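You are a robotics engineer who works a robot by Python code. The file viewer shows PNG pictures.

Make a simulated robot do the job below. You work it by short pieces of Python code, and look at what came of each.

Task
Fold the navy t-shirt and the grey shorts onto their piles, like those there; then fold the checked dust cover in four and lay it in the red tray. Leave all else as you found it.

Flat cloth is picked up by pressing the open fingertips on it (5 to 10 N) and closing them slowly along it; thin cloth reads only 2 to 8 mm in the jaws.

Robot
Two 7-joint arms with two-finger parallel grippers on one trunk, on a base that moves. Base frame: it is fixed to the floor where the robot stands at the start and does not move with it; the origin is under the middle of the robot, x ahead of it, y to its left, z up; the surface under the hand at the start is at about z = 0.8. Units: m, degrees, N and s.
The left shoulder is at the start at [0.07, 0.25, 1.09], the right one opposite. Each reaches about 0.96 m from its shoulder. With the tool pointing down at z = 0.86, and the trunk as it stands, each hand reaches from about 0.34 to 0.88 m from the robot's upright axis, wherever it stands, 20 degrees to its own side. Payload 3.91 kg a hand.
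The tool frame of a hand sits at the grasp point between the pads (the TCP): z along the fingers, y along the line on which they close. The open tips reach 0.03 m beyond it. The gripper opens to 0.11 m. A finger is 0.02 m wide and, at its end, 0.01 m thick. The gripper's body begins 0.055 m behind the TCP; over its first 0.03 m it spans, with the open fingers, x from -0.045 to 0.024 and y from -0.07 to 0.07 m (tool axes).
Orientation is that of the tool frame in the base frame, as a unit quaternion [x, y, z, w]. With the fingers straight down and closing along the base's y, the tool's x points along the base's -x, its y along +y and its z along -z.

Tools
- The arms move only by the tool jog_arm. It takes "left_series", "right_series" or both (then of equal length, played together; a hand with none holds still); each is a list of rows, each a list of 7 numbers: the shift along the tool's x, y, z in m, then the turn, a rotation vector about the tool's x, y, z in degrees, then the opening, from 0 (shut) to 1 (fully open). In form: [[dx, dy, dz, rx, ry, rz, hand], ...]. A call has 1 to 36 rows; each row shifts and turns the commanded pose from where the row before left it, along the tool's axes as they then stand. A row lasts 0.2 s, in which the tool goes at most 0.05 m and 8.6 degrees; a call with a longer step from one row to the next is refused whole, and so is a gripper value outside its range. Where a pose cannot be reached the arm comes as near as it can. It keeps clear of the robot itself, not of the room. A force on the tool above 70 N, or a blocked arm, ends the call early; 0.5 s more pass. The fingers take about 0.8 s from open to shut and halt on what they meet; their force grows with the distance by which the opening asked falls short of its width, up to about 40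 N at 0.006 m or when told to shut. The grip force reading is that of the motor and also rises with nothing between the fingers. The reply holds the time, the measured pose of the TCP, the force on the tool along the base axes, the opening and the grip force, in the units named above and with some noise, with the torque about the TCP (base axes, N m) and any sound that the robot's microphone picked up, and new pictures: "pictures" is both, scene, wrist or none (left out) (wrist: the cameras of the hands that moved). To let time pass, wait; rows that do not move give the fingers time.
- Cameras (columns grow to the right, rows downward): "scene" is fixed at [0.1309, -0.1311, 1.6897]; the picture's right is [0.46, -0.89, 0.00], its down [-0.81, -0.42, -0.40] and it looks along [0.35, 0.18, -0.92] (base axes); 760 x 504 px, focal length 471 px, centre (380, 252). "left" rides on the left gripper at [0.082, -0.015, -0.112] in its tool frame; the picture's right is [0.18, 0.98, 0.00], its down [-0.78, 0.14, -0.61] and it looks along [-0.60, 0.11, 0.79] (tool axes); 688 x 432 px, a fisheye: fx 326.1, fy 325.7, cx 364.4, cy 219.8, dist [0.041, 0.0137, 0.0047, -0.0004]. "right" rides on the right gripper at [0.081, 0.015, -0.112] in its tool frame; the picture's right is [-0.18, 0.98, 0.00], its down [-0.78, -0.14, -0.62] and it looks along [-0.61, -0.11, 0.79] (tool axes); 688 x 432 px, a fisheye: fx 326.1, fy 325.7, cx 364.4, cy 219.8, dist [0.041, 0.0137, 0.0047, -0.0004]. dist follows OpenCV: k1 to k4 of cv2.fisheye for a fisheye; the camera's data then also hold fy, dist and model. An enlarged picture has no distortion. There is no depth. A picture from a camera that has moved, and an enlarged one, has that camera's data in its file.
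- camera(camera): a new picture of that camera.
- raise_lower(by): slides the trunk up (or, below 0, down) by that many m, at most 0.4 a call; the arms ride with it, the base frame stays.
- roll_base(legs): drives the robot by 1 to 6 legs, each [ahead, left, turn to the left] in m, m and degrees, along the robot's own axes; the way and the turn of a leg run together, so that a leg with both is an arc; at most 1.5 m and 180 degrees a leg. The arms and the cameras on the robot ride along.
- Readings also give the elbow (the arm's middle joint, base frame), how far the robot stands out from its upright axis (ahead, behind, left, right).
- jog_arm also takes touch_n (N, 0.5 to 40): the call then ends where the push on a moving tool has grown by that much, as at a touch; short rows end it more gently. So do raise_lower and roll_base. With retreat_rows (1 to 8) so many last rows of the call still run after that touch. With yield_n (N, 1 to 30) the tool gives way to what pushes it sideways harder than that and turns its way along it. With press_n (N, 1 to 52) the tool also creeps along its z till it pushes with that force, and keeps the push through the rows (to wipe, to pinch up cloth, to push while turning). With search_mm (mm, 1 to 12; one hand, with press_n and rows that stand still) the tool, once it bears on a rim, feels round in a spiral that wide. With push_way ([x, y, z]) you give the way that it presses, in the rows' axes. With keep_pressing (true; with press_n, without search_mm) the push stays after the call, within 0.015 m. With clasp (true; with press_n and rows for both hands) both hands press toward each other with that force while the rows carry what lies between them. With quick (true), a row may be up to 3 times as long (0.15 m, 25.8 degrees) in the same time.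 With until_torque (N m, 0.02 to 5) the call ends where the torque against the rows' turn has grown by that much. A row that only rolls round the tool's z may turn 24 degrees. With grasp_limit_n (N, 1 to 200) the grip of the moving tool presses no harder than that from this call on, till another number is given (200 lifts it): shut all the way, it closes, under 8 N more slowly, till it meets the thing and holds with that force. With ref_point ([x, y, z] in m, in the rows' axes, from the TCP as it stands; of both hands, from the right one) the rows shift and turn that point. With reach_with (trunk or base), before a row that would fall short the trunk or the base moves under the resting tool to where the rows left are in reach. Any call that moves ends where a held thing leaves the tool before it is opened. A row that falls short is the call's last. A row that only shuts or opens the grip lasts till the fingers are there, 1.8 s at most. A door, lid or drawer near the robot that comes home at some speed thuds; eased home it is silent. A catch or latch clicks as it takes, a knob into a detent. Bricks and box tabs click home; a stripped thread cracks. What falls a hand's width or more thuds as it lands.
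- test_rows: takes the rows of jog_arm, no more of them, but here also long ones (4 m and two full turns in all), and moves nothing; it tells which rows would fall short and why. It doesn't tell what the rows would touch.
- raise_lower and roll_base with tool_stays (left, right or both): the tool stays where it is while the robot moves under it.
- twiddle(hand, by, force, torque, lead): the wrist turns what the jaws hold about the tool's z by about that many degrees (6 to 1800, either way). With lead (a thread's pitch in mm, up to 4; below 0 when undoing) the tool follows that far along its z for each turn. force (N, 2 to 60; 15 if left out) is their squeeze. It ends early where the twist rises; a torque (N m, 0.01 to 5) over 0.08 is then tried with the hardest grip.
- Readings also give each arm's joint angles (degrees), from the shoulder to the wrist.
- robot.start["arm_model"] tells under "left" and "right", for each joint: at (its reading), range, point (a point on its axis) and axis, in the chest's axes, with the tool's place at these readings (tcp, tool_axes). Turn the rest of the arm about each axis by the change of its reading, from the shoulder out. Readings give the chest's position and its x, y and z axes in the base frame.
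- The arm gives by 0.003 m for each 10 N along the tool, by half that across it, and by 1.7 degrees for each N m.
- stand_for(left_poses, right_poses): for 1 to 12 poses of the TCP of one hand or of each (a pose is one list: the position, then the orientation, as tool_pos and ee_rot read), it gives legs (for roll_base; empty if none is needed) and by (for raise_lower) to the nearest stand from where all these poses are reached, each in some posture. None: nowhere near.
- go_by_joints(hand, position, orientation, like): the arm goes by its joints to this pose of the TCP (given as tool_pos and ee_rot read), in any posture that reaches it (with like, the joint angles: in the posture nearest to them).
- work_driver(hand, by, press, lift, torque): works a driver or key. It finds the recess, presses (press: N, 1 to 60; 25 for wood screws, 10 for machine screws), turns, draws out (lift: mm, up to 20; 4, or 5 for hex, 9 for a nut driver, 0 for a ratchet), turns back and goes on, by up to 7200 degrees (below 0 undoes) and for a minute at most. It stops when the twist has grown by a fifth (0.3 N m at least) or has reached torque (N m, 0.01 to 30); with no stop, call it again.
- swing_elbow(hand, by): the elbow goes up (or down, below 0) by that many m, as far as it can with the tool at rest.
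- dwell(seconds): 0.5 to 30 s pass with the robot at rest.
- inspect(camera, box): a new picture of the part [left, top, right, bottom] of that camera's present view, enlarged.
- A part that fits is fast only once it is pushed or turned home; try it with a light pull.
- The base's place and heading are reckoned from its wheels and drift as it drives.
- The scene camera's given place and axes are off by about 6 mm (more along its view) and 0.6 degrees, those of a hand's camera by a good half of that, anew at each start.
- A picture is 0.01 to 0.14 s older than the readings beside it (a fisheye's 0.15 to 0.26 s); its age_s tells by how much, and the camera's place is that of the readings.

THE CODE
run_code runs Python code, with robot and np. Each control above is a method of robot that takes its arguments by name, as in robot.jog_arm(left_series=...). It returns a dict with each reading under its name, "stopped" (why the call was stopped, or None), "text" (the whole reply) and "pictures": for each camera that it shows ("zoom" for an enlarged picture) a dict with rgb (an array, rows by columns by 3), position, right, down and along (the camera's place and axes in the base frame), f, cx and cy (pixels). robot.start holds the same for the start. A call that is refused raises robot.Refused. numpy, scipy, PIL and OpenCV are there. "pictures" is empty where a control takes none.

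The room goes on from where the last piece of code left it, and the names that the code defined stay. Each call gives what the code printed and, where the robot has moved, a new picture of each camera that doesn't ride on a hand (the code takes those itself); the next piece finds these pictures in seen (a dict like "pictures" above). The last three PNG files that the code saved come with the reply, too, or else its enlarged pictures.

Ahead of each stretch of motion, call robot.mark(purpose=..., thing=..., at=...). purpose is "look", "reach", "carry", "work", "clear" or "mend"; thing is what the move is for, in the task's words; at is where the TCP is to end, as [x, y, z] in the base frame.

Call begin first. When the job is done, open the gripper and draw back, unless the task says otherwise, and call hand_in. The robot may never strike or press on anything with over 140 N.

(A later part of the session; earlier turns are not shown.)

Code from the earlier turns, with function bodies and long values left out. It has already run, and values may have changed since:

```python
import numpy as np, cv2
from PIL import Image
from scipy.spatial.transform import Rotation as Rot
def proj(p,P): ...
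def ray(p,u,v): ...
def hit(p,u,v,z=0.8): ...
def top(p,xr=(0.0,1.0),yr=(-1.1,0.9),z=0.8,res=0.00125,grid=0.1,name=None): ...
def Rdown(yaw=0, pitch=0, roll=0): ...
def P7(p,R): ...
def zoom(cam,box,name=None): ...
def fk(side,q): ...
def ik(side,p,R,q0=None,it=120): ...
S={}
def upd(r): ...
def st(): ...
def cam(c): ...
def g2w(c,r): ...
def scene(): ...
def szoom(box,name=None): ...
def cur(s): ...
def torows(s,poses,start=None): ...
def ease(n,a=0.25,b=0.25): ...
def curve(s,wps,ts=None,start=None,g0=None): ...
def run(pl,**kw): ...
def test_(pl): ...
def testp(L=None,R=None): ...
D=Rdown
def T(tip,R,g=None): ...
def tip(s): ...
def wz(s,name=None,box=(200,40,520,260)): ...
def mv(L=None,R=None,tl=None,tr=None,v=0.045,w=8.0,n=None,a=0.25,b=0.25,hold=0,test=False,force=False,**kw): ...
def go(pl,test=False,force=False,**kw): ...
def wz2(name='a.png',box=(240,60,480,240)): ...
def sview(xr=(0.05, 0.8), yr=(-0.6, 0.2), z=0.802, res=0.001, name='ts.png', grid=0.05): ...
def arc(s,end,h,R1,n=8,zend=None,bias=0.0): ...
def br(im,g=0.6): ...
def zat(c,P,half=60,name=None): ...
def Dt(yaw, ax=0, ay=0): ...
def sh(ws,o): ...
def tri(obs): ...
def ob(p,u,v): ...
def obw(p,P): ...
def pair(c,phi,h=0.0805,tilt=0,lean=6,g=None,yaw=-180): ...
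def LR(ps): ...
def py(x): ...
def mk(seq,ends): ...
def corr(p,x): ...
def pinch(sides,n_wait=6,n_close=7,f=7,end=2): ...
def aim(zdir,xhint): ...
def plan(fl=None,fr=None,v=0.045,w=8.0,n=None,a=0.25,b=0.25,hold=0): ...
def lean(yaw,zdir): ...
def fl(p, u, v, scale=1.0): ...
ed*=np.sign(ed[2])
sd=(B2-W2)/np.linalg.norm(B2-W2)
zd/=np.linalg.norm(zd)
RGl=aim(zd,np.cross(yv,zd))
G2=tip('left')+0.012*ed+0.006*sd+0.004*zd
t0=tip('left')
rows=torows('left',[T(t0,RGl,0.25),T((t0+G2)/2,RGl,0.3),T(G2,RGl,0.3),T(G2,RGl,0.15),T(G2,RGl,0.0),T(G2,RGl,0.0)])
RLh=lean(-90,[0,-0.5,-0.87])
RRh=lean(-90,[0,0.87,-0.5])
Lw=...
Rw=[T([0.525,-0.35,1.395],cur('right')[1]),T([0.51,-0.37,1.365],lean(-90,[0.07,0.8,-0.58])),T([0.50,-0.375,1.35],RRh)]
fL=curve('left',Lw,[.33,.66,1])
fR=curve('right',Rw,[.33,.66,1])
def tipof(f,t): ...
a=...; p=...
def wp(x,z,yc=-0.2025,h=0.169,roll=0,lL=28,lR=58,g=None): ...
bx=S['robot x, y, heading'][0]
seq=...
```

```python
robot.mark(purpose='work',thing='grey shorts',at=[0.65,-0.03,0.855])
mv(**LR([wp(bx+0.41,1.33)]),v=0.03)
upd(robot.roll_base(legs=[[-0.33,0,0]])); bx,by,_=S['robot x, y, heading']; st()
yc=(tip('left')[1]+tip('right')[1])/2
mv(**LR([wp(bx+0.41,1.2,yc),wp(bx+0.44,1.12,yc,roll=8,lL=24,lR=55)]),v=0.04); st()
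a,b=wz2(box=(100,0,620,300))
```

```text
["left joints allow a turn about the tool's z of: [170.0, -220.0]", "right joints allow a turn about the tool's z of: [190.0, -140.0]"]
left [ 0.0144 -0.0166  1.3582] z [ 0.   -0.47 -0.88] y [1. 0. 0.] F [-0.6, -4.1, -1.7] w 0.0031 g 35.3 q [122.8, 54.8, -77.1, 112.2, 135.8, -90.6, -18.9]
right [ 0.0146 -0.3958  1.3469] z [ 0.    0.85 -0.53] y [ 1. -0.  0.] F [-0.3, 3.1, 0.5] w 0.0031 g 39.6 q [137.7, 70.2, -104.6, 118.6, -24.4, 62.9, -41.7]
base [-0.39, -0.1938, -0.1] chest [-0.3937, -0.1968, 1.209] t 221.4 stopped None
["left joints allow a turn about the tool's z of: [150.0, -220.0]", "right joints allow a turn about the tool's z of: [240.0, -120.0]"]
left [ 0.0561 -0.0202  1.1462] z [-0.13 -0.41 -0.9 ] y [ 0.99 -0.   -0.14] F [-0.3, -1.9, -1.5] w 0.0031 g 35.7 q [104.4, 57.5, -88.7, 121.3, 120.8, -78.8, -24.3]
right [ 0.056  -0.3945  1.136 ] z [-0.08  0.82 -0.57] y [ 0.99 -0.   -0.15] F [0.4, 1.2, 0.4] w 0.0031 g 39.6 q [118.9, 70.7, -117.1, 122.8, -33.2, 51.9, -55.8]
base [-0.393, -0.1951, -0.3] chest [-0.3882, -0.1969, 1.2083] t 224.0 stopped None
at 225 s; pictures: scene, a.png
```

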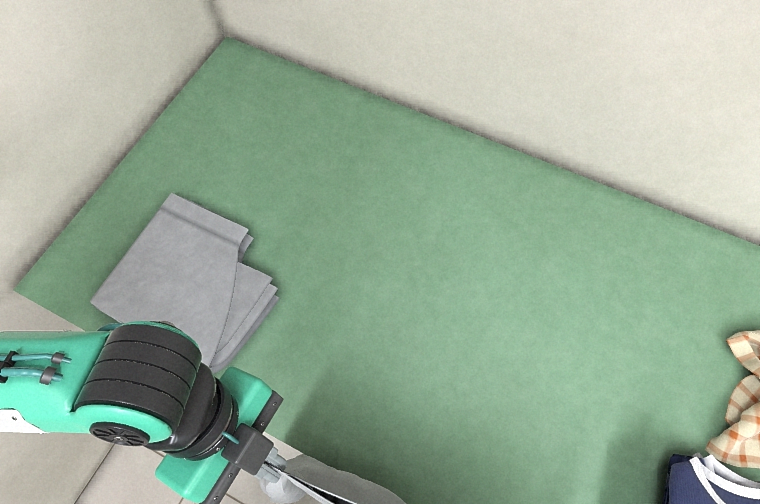

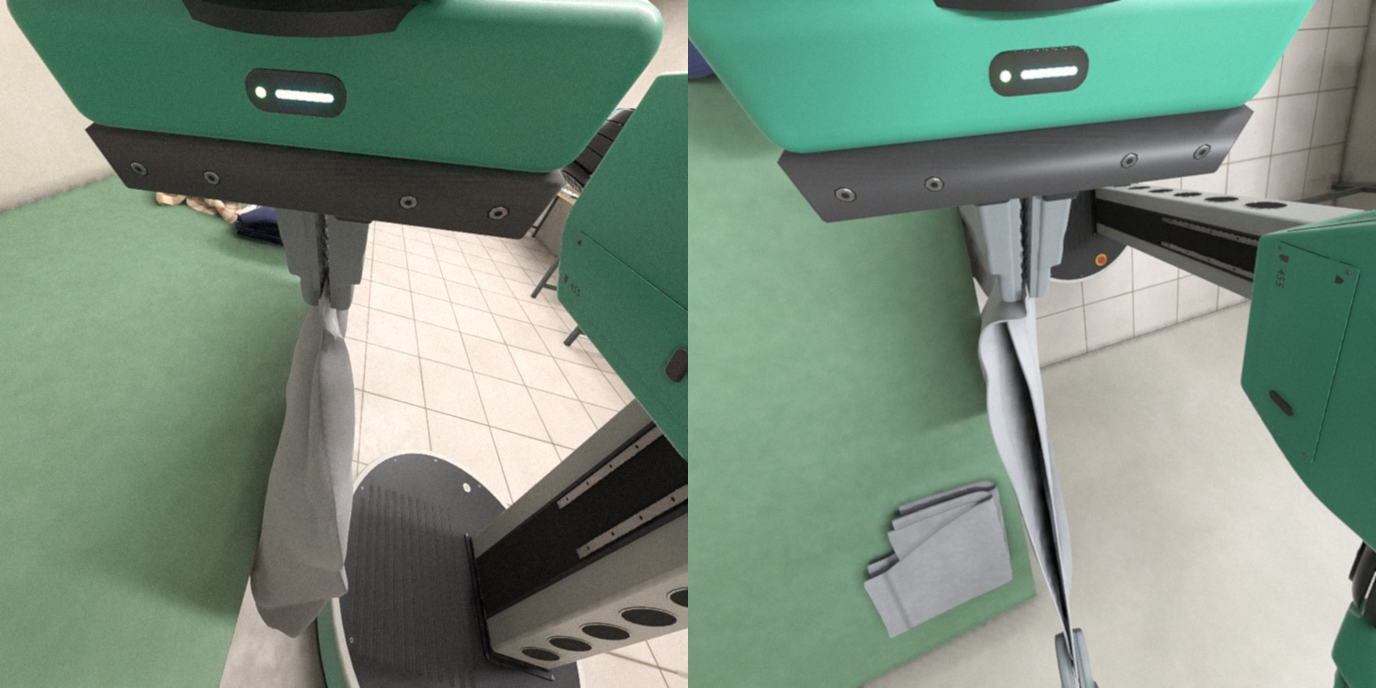

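```python
upd(robot.roll_base(legs=[[0.31,0,0.2]])); bx,by,_=S['robot x, y, heading']; st()
yc=(tip('left')[1]+tip('right')[1])/2
seq=[wp(bx+0.56,1.0,yc,h=0.168,roll=15,lL=19,lR=51),wp(bx+0.66,0.88,yc,h=0.168,roll=23,lL=14,lR=47),wp(0.635,0.834,yc,h=0.168,roll=27,lL=12,lR=45)]
mv(**LR(seq),v=0.04); st()
_=sview(xr=(0.05,0.8),yr=(-0.58,0.2),res=0.0008); a,b=wz2(box=(100,0,620,300))
```

```text
left [ 0.3616 -0.0147  1.146 ] z [-0.13 -0.41 -0.9 ] y [ 0.99  0.   -0.14] F [-0.1, -2.1, -1.1] w 0.0031 g 35.3 q [104.4, 57.6, -88.6, 121.2, 120.8, -78.8, -24.4]
right [ 0.363  -0.3892  1.1364] z [-0.08  0.82 -0.57] y [ 0.99  0.   -0.14] F [0.6, 0.9, 1.0] w 0.0031 g 39.6 q [118.9, 70.7, -117.1, 122.8, -33.2, 51.9, -55.7]
base [-0.0832, -0.1981, 0.3] chest [-0.0821, -0.1942, 1.2083] t 230.6 stopped None
["left joints allow a turn about the tool's z of: [90.0, -250.0]", "right joints allow a turn about the tool's z of: [260.0, -90.0]"]
left [ 0.6523 -0.0227  0.8599] z [-0.44 -0.21 -0.87] y [ 0.89 -0.01 -0.45] F [-0.8, -1.3, -0.5] w 0.0031 g 35.4 q [77.7, 2.2, -101.5, 11.7, 115.4, -99.6, -79.0]
right [ 0.6463 -0.3838  0.8532] z [-0.32  0.71 -0.63] y [ 0.89 -0.   -0.46] F [0.5, 0.3, 2.0] w 0.0031 g 40.5 q [77.6, 18.4, -114.1, 28.0, -21.7, 86.8, -82.3]
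base [-0.0834, -0.1981, 0.3] chest [-0.0795, -0.1942, 1.2086] t 234.5 stopped None
at 235 s; pictures: scene, ts.png, a.png
```

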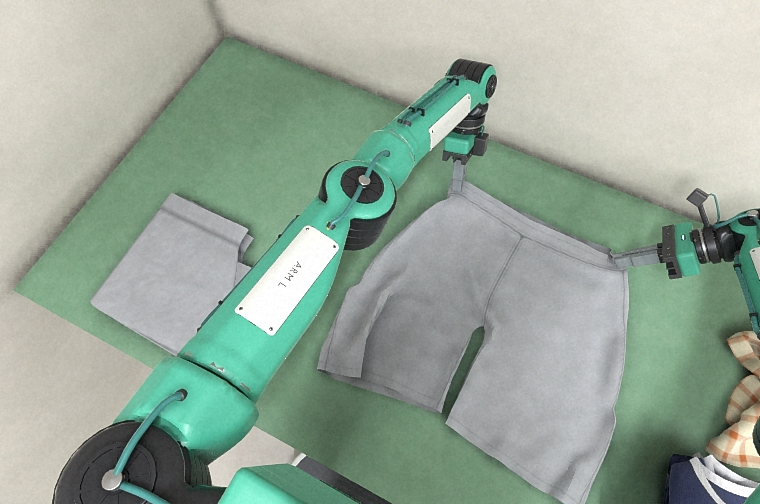

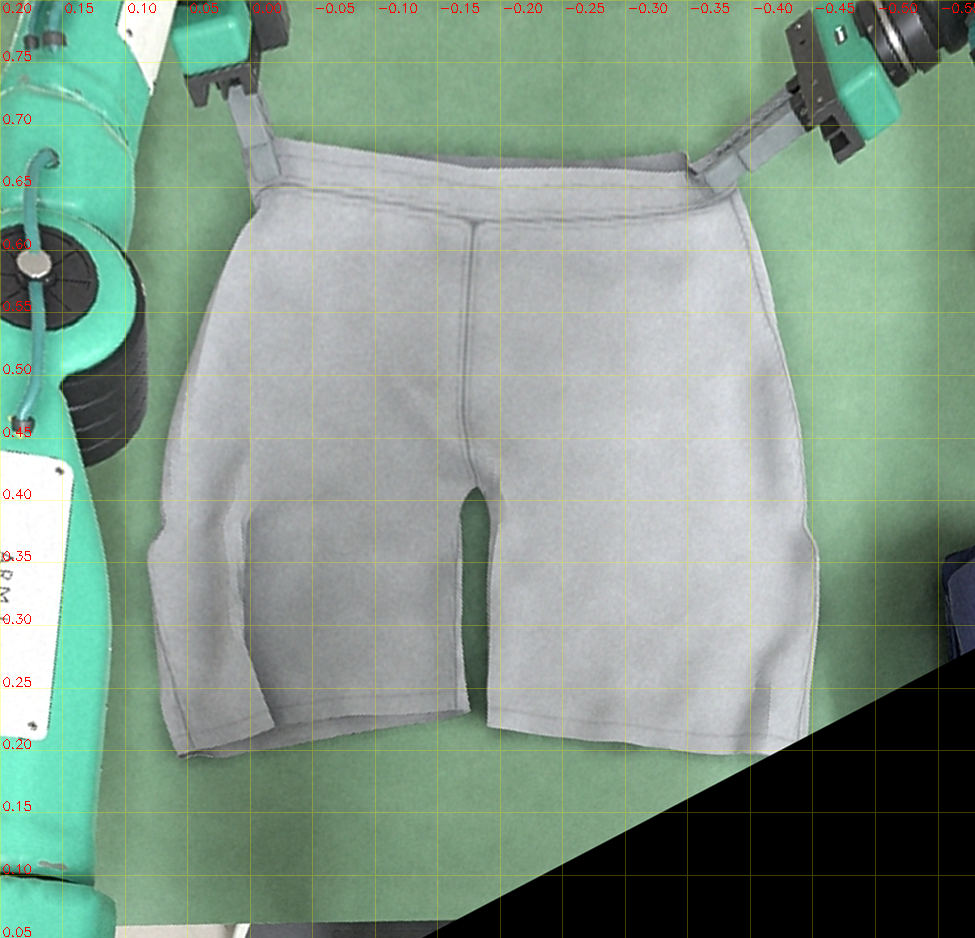

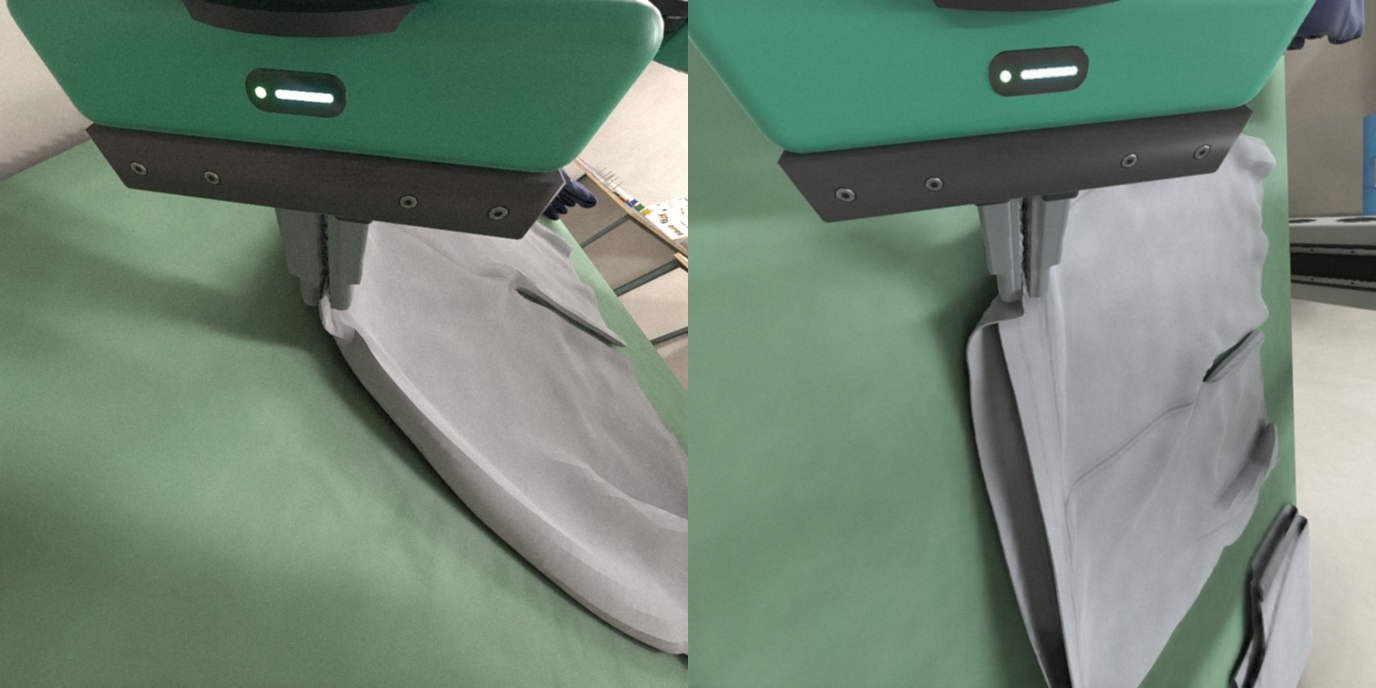

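```python
robot.mark(purpose='clear',thing='grey shorts',at=[0.65,-0.19,0.92])
pl={}
p=tip('left'); R0=cur('left')[1]
pre=[T(p,R0,0.25),T(p+[0.002,0.008,0.0],R0,0.3),T(p+[0.004,0.028,0.004],R0,0.3),T(p+[0.002,0.045,0.02],R0,0.3)]
pl['left']=(torows('left',pre),curve('left',[T(p+[0,0.03,0.075],Dt(-110,-15,-8),0.4),T([0.65,-0.185,0.89],D(-180),0.55)],ts=[.3,1],start=pre[-1][:2],g0=0.3))
p=tip('right'); R0=cur('right')[1]
pre=[T(p,R0,0.25),T(p+[0.003,-0.008,0.002],R0,0.3),T(p+[0.008,-0.028,0.010],R0,0.3),T(p+[0.008,-0.048,0.028],R0,0.3)]
pl['right']=(torows('right',pre),curve('right',[T([0.57,-0.39,0.92],Dt(-110,-12,28),0.5),T([0.26,-0.185,0.89],D(-180),0.8)],ts=[.3,1],start=pre[-1][:2],g0=0.3))
q=plan(pl['left'][1],pl['right'][1],a=0.1)
q={s+'_series':pl[s][0]+q[s+'_series'] for s in pl}
if go(q,test=True):
    go(q); st()
    a,b=wz2(box=(100,0,620,260))
    i1=top(a,xr=(0.15,0.75),yr=(-0.4,0.0),z=0.803,res=0.0008,grid=0.05); i2=top(b,xr=(0.15,0.75),yr=(-0.4,0.0),z=0.803,res=0.0008,grid=0.05)
    i3,_=sview(xr=(0.15,0.75),yr=(-0.5,0.12),res=0.0008,name=None)
    Image.fromarray(np.hstack([i1,i2,i3])).save('c.png')
```

```text
20 rows: every row is in reach
["left joints allow a turn about the tool's z of: [30.0, -300.0]", "right joints allow a turn about the tool's z of: [50.0, -280.0]"]
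left [ 0.6472 -0.1844  0.9199] z [-0.  0. -1.] y [ 0. -1. -0.] F [-0.1, 0.2, 0.1] w 0.0605 g 0.1 q [84.6, 4.6, -96.3, 52.1, 89.6, -81.5, -132.1]
right [ 0.2574 -0.1866  0.9186] z [ 0.  0. -1.] y [ 0. -1. -0.] F [1.1, -0.6, 3.5] w 0.0874 g 0.0 q [109.4, 5.4, -123.5, 126.8, -92.8, 53.6, 116.8]
base [-0.0833, -0.1981, 0.3] chest [-0.0803, -0.1938, 1.2078] t 240.1 stopped None
at 240 s; pictures: scene, a.png, c.png
```

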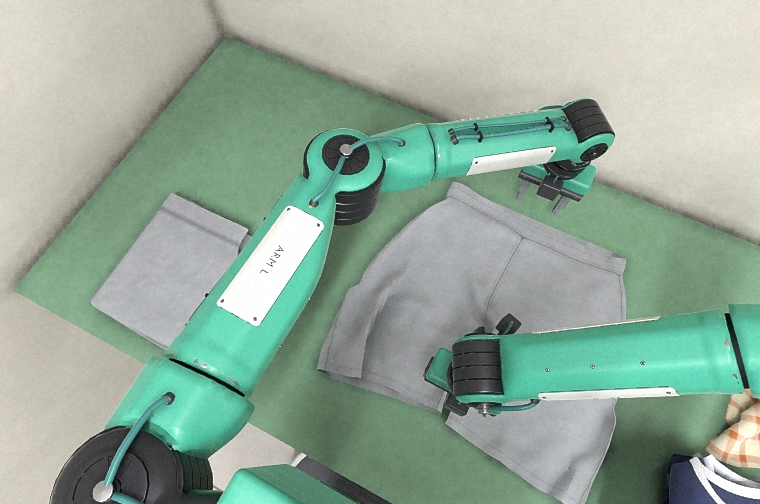

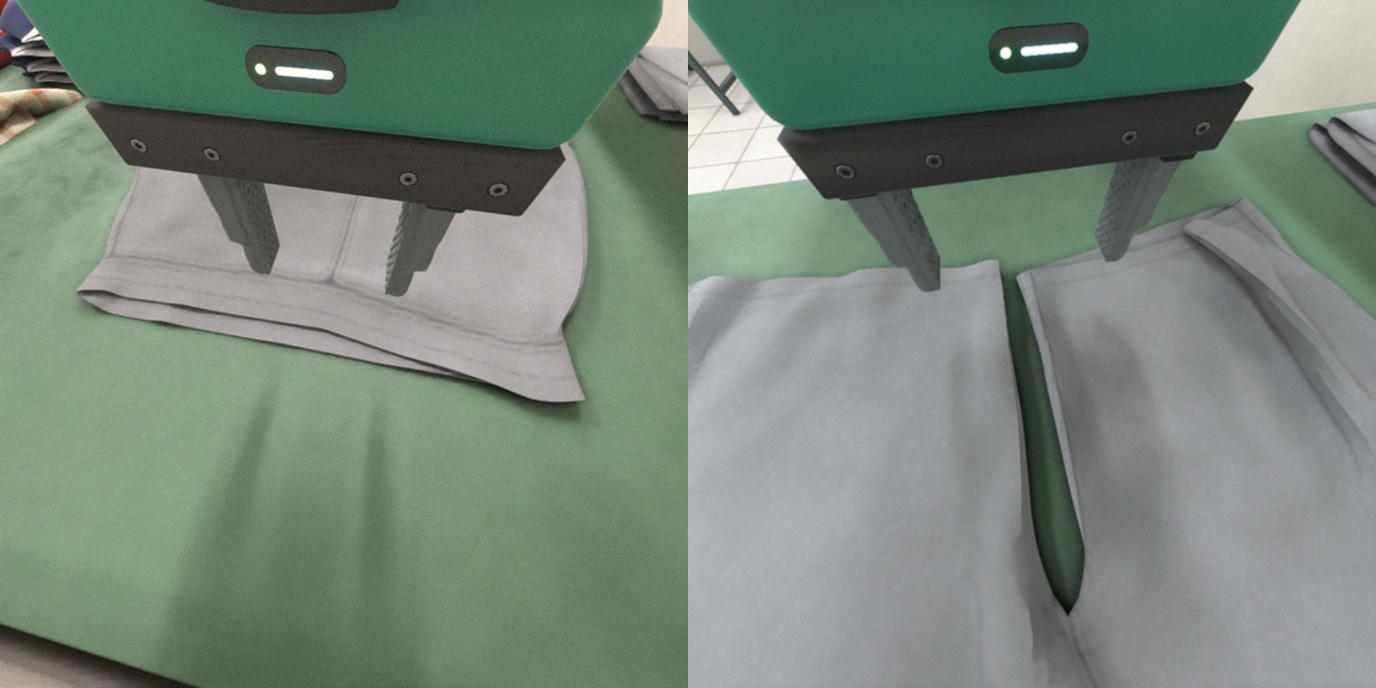

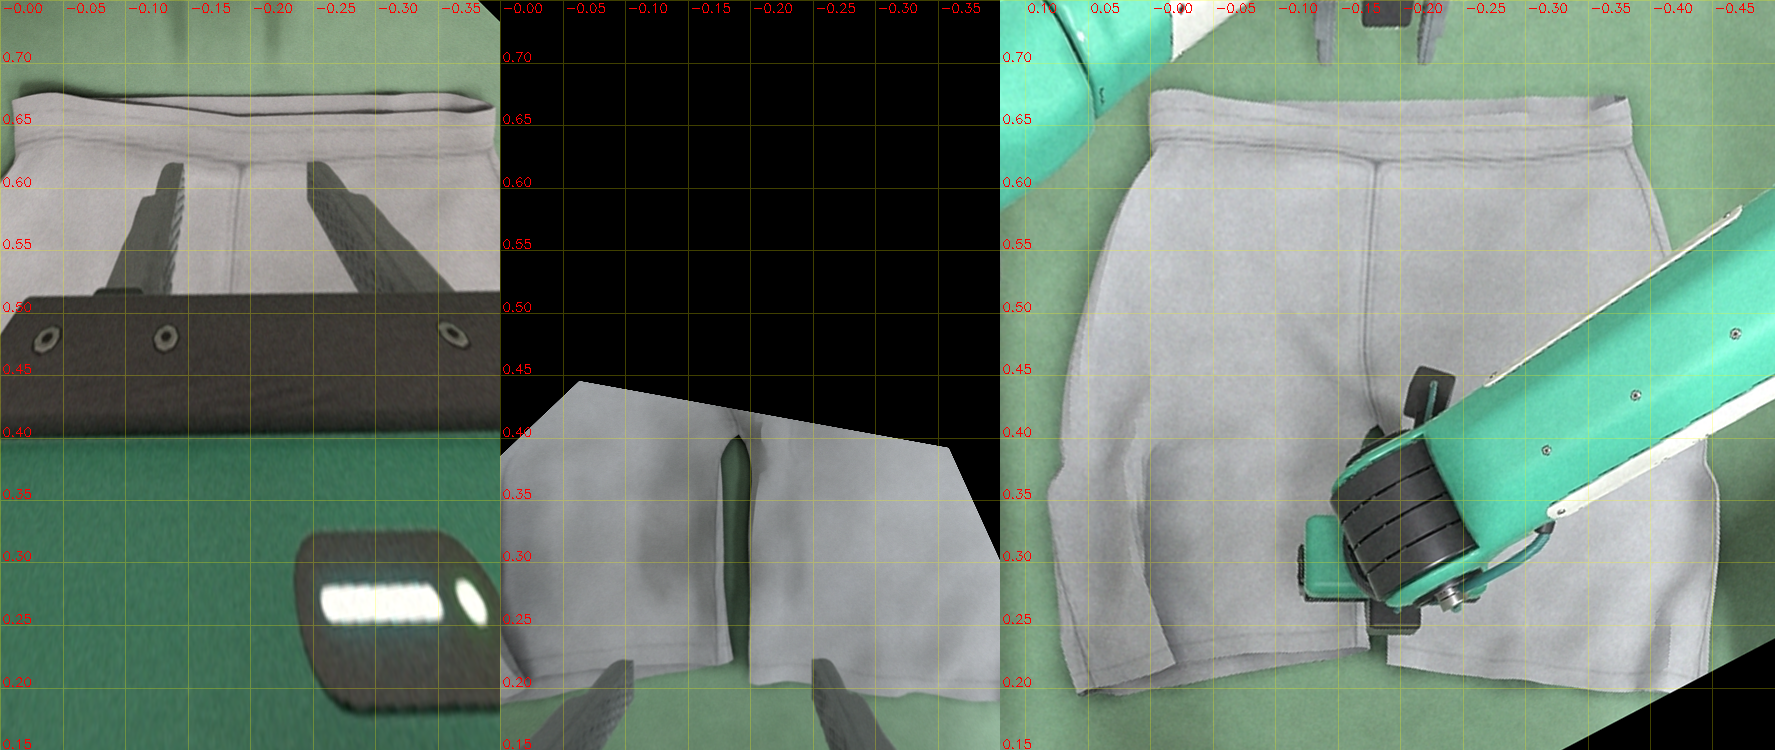

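```python
OFF=np.array([-0.003,0.001,0.0])
robot.mark(purpose='reach',thing='grey shorts',at=[0.643,-0.199,0.833])
mv(L=[T([0.643,-0.199,0.822],D(-180),0.55)],R=[T([0.248,-0.189,0.822],D(-180),0.72)],v=0.03)
r=pinch(['left','right'],n_wait=8,n_close=11,f=9); st()
a,b=wz2(); _=sview(xr=(0.15,0.75),yr=(-0.5,0.12),res=0.0008)
```

```text
["left joints allow a turn about the tool's z of: [30.0, -300.0]", "right joints allow a turn about the tool's z of: [60.0, -300.0]"]
["left joints allow a turn about the tool's z of: [30.0, -310.0]", "right joints allow a turn about the tool's z of: [80.0, -300.0]"]
left [ 0.6433 -0.1989  0.8298] z [ 0. -0. -1.] y [ 0. -1.  0.] F [-0.4, 2.2, 9.1] w 0.0087 g 24.1 q [76.9, 0.1, -97.1, 44.0, 85.8, -75.5, -135.0]
right [ 0.2479 -0.1885  0.8322] z [-0. -0. -1.] y [ 0. -1.  0.] F [1.5, -0.1, 8.2] w 0.0 g 30.6 q [99.5, 1.7, -130.9, 122.3, -105.1, 50.9, 122.7]
base [-0.0833, -0.1981, 0.3] chest [-0.0817, -0.1935, 1.2074] t 248.3 stopped None
at 248 s; pictures: scene, a.png, ts.png
```

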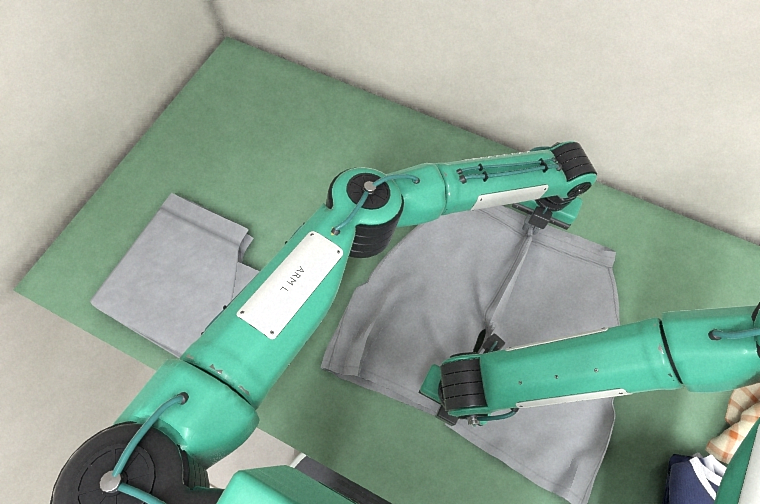

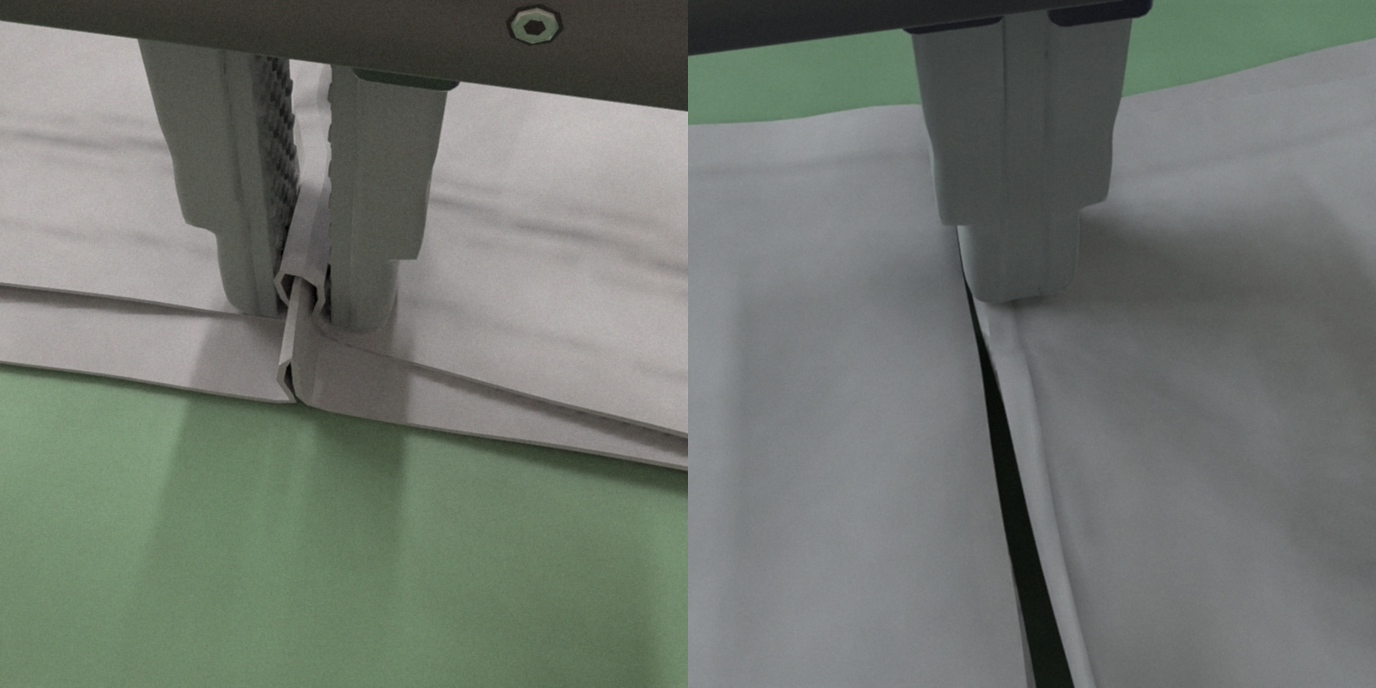

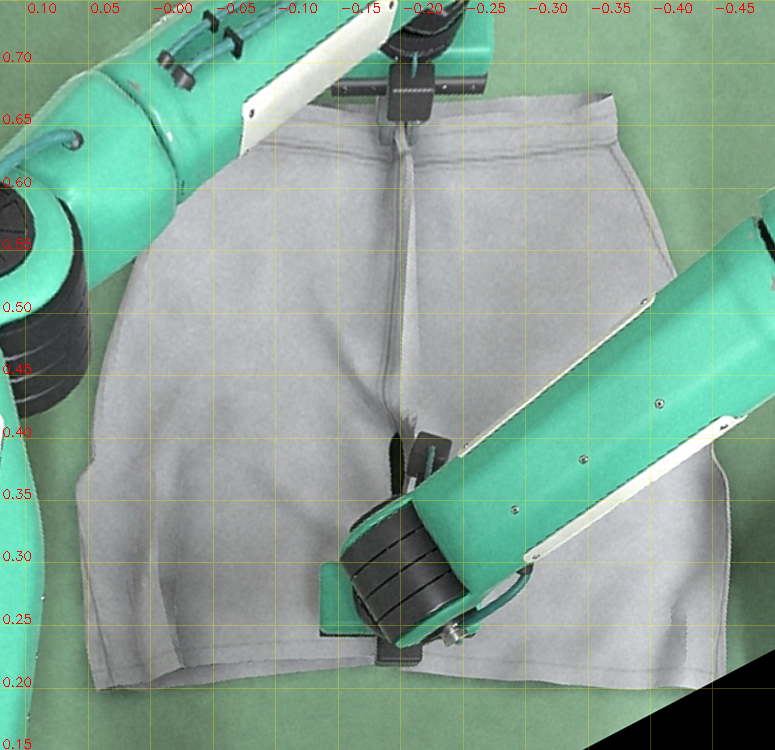

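```python
robot.mark(purpose='mend',thing='grey shorts',at=[0.248,-0.198,0.833])
R0=D(-180)
rows=torows('right',[T([0.248,-0.190,0.816],R0,0.0),T([0.248,-0.193,0.826],R0,0.2),T([0.248,-0.197,0.826],R0,0.5),T([0.248,-0.199,0.823],R0,0.72),T([0.248,-0.199,0.817],R0,0.72)])
go({'right_series':rows}); print(S['right_force'])
b=zoom('right',(200,30,520,250)); top(b,xr=(0.17,0.37),yr=(-0.3,-0.1),z=0.805,res=0.0003,grid=0.02,name='c.png')
r=pinch(['right'],n_wait=7,n_close=13,f=13); st()
a,b=wz2()
```

```text
["right joints allow a turn about the tool's z of: [80.0, -300.0]"]
[0.9, -0.6, 3.7]
["right joints allow a turn about the tool's z of: [90.0, -300.0]"]
left [ 0.6433 -0.199   0.8298] z [ 0. -0. -1.] y [ 0. -1.  0.] F [-0.2, 2.0, 8.8] w 0.0087 g 24.3 q [76.9, 0.1, -97.1, 44.0, 85.8, -75.5, -135.0]
right [ 0.248  -0.1985  0.8319] z [ 0.01  0.   -1.  ] y [ 0. -1. -0.] F [1.7, 0.3, 13.0] w 0.0048 g 9.1 q [99.0, 3.5, -131.1, 123.6, -107.4, 51.7, 123.4]
base [-0.0833, -0.1981, 0.3] chest [-0.0818, -0.1935, 1.2075] t 260.1 stopped None
at 260 s; pictures: scene, c.png, a.png
```

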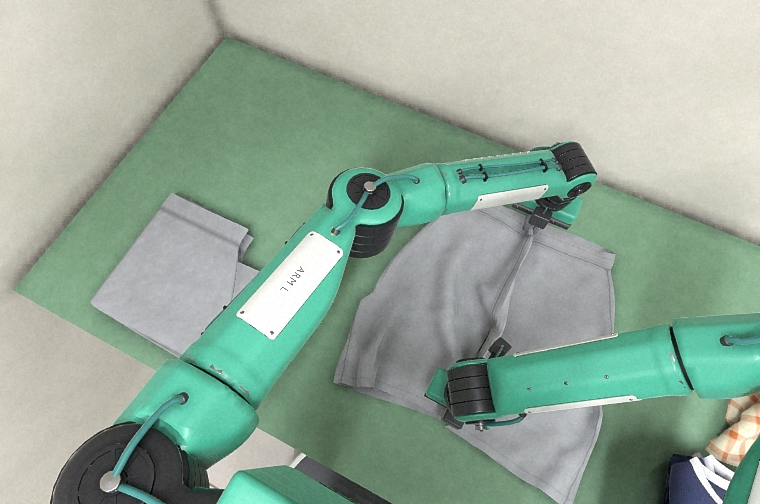

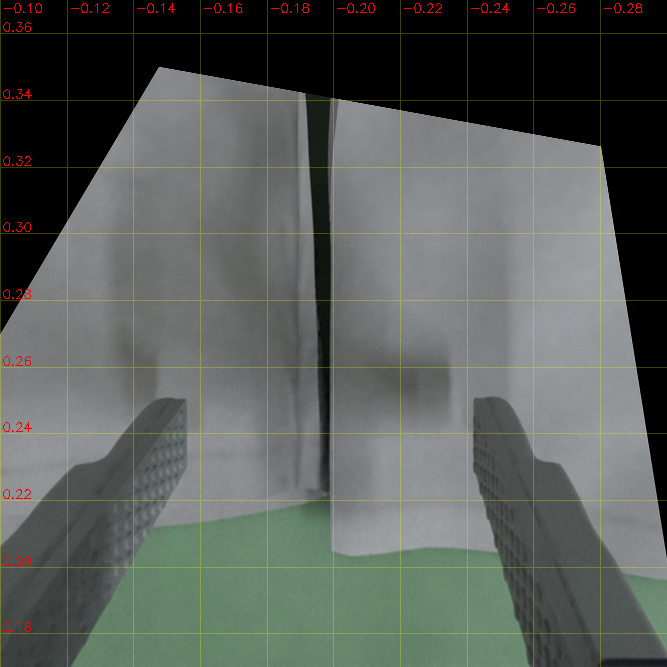

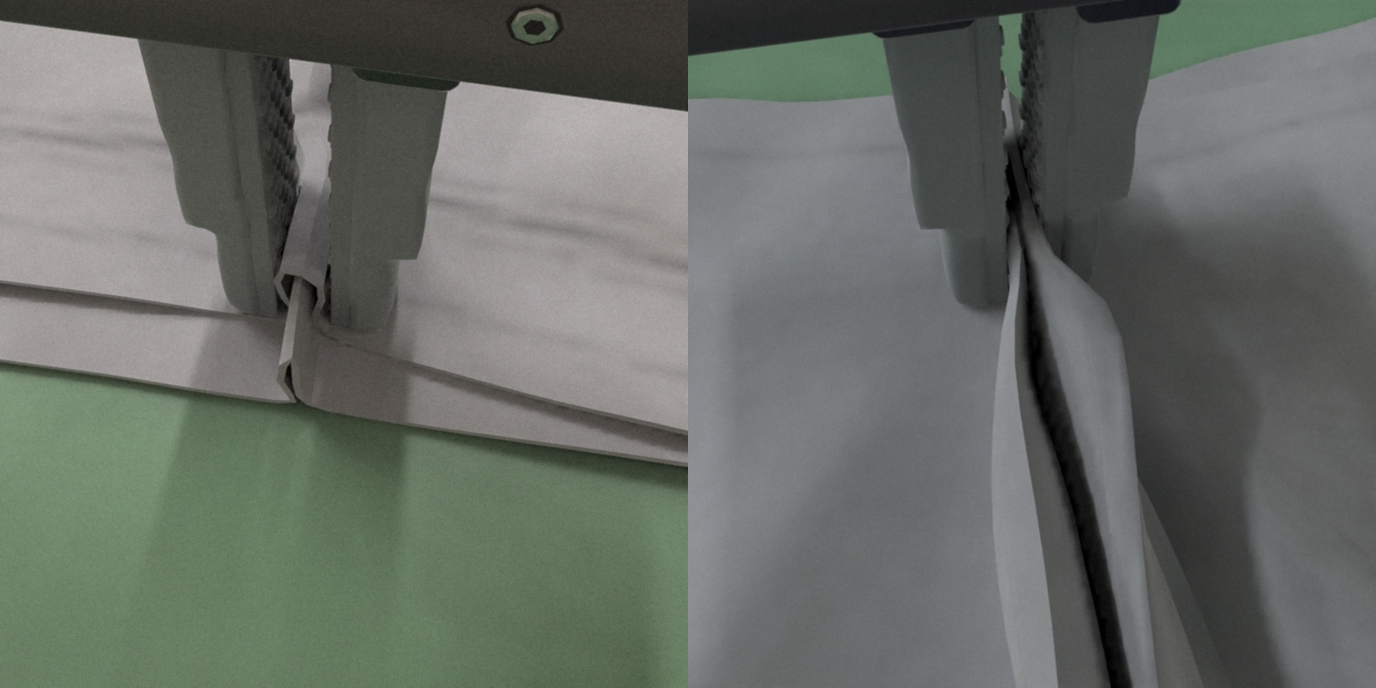

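```python
robot.mark(purpose='work',thing='grey shorts',at=[0.30,0.0,0.85])
mv(L=[T([0.643,-0.199,0.88],D(-180))],R=[T([0.250,-0.1985,0.88],D(-180))],v=0.025); st()
a,b=wz2(box=(180,0,540,260))
```

```text
["left joints allow a turn about the tool's z of: [40.0, -300.0]", "right joints allow a turn about the tool's z of: [50.0, -290.0]"]
left [ 0.6423 -0.1989  0.9058] z [-0. -0. -1.] y [ 0. -1.  0.] F [-0.7, 0.2, -1.0] w 0.0084 g 23.5 q [82.3, 3.3, -93.9, 51.6, 86.6, -81.5, -131.5]
right [ 0.2506 -0.1986  0.9066] z [-0.01 -0.   -1.  ] y [-0. -1.  0.] F [1.3, -0.6, 2.7] w 0.0045 g 8.5 q [107.4, 6.5, -124.5, 128.0, -95.6, 54.3, 118.2]
base [-0.0833, -0.1981, 0.3] chest [-0.0802, -0.1941, 1.2084] t 262.0 stopped None
at 262 s; pictures: scene, a.png
```

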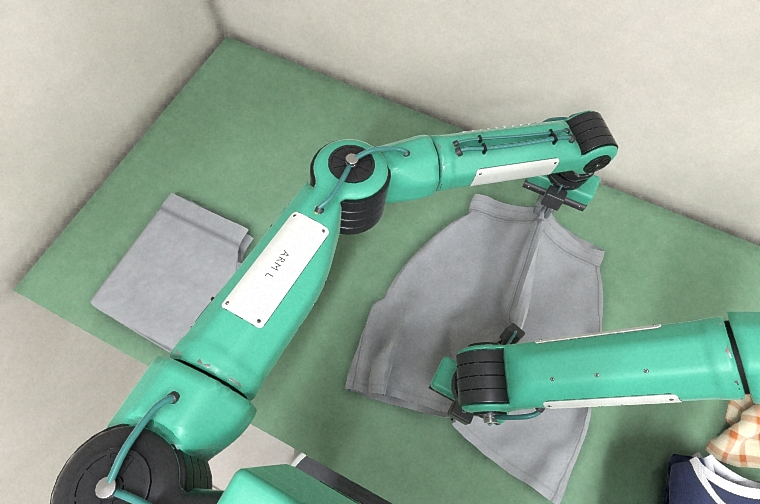

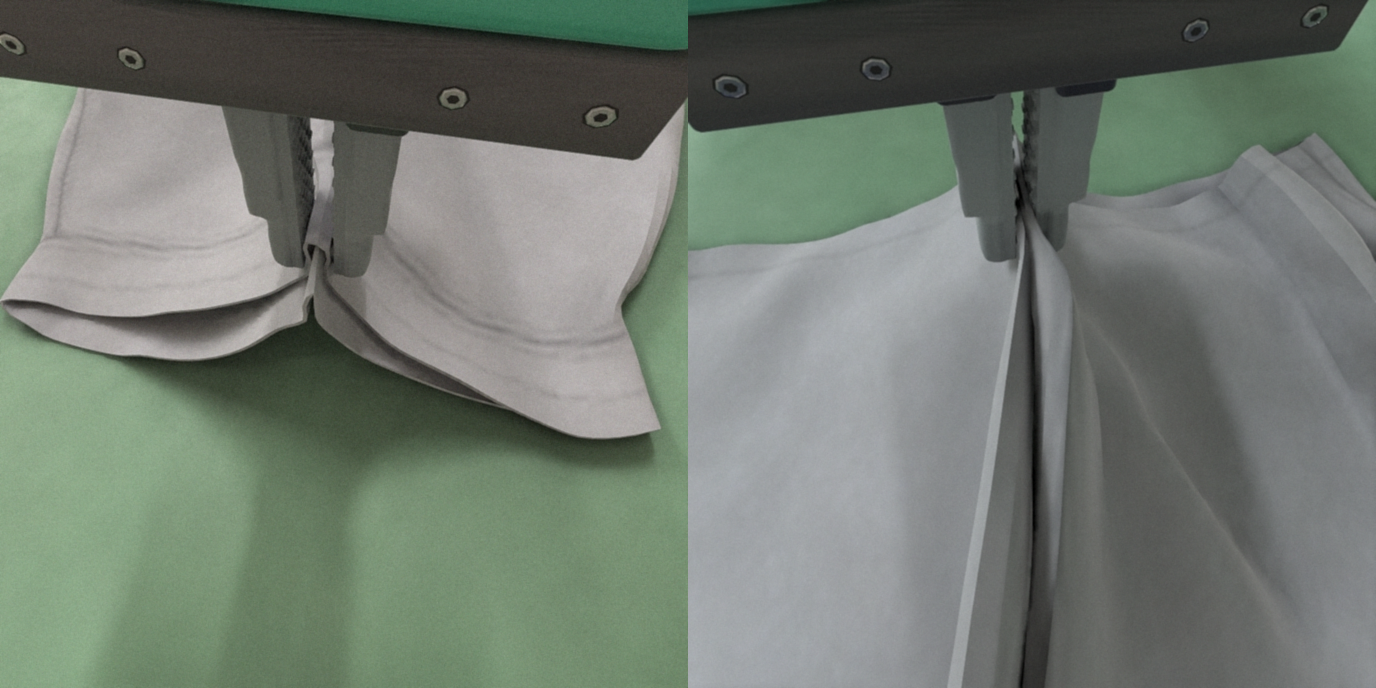

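```python
H=0.1965
def P(c,phi,tilt=0,g=None,h=None,ln=0): return pair(c,phi,H if h is None else h,tilt=tilt,lean=ln,g=g)
lift=[P([0.447,-0.199,0.99],0),P([0.452,-0.199,1.075],8),P([0.51,-0.199,1.10],50,tilt=-5),P([0.63,-0.199,1.10],90,tilt=-15)]
lay=[P([0.665,-0.199,1.07],90,tilt=-17),P([0.60,-0.199,1.035],90,tilt=-22),P([0.49,-0.199,0.935],90,tilt=-32),P([0.395,-0.199,0.824],90,tilt=-42)]
testp(**LR(lift+lay))
if mv(**LR(lift),v=0.04,w=6,test=True):
    mv(**LR(lift),v=0.04,w=6); st()
    a,b=wz2(box=(100,0,620,300)); p=szoom([380,60,760,400],'b.png')
```

```text
8 rows: right hand would fall short: row 8 (row 8: joint 5 at its end (1 is at the shoulder); short by 0.018 m and 1.0 degrees; another posture of the arm reaches the last pose; with reach_with the robot looks for a place from which the rows are in reach)
24 rows: every row is in reach
["left joints allow a turn about the tool's z of: [130.0, -210.0]", "right joints allow a turn about the tool's z of: [210.0, -130.0]"]
left [ 0.6235 -0.0032  1.1295] z [ 0.26 -0.   -0.97] y [ 0.97 -0.01  0.26] F [-0.2, -0.6, -1.2] w 0.0064 g 15.2 q [100.6, 34.2, -90.1, 84.3, 86.6, -86.7, -40.6]
right [ 0.6217 -0.3945  1.1303] z [ 0.26 -0.   -0.97] y [0.97 0.   0.26] F [0.7, 0.1, 1.0] w 0.0045 g 8.9 q [110.3, 35.3, -104.8, 85.6, -85.1, 78.8, -40.5]
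base [-0.0833, -0.1981, 0.3] chest [-0.0798, -0.1938, 1.2074] t 267.7 stopped None
at 269 s; pictures: scene, a.png, b.png
```

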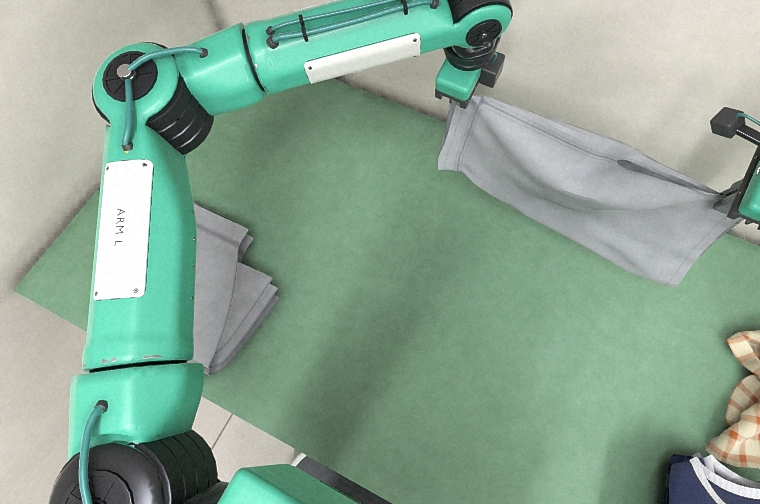

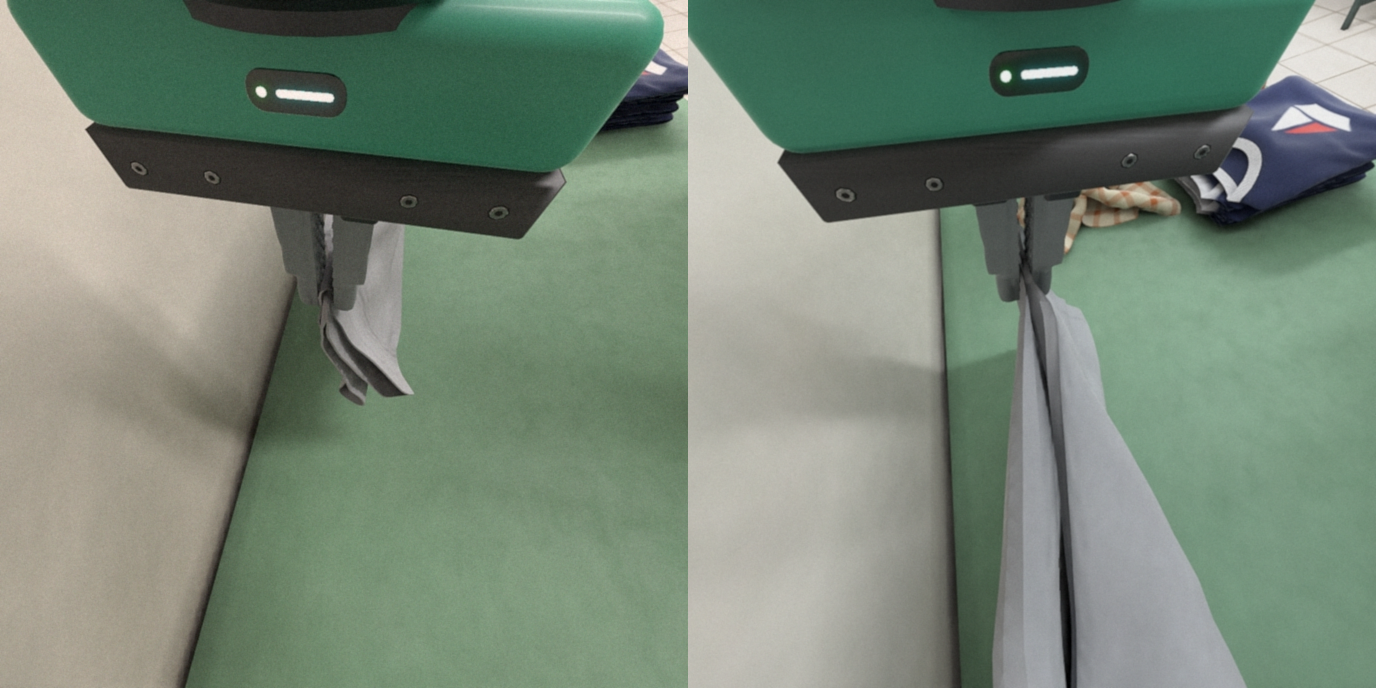

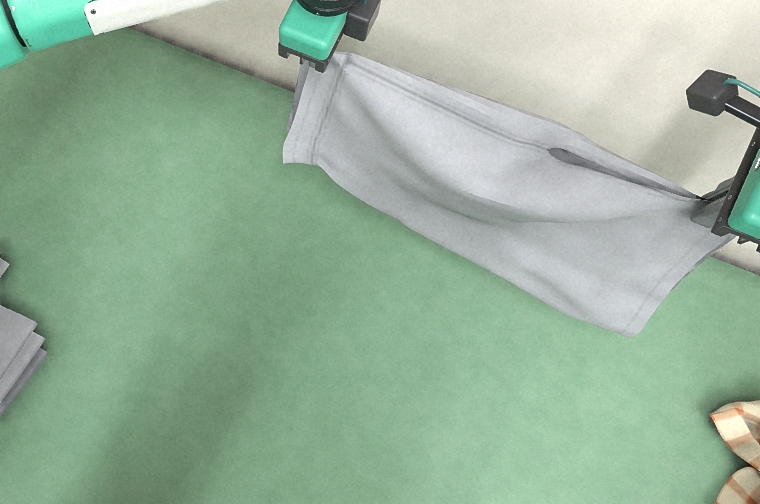

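```python
H=0.2005
lay=[P([0.675,-0.199,1.075],90,tilt=-16),P([0.665,-0.199,1.052],90,tilt=-17),P([0.585,-0.199,1.012],90,tilt=-21),P([0.485,-0.199,0.925],90,tilt=-28),P([0.390,-0.199,0.822],90,tilt=-35)]
if mv(**LR(lay),v=0.032,test=True):
    mv(**LR(lay),v=0.032); st()
    a,b=wz2(box=(100,0,620,300)); _=sview(xr=(0.25,0.8),yr=(-0.5,0.12),res=0.0007)
```

```text
18 rows: every row is in reach
["left joints allow a turn about the tool's z of: [210.0, -260.0]", "right joints allow a turn about the tool's z of: [190.0, -210.0]"]
left [0.3716 0.0009 0.8466] z [ 0.57  0.   -0.82] y [0.82 0.   0.57] F [0.2, -0.3, -0.2] w 0.0064 g 15.9 q [71.2, 50.1, -109.9, 132.4, 20.5, -76.8, 8.5]
right [ 0.3734 -0.3995  0.8472] z [ 0.58  0.   -0.82] y [ 0.82 -0.    0.58] F [0.9, -0.3, 1.4] w 0.0045 g 8.7 q [83.0, 49.4, -123.6, 133.0, -159.5, 71.8, 16.3]
base [-0.0833, -0.1981, 0.3] chest [-0.0817, -0.1939, 1.2074] t 273.5 stopped None
at 274 s; pictures: scene, a.png, ts.png
```

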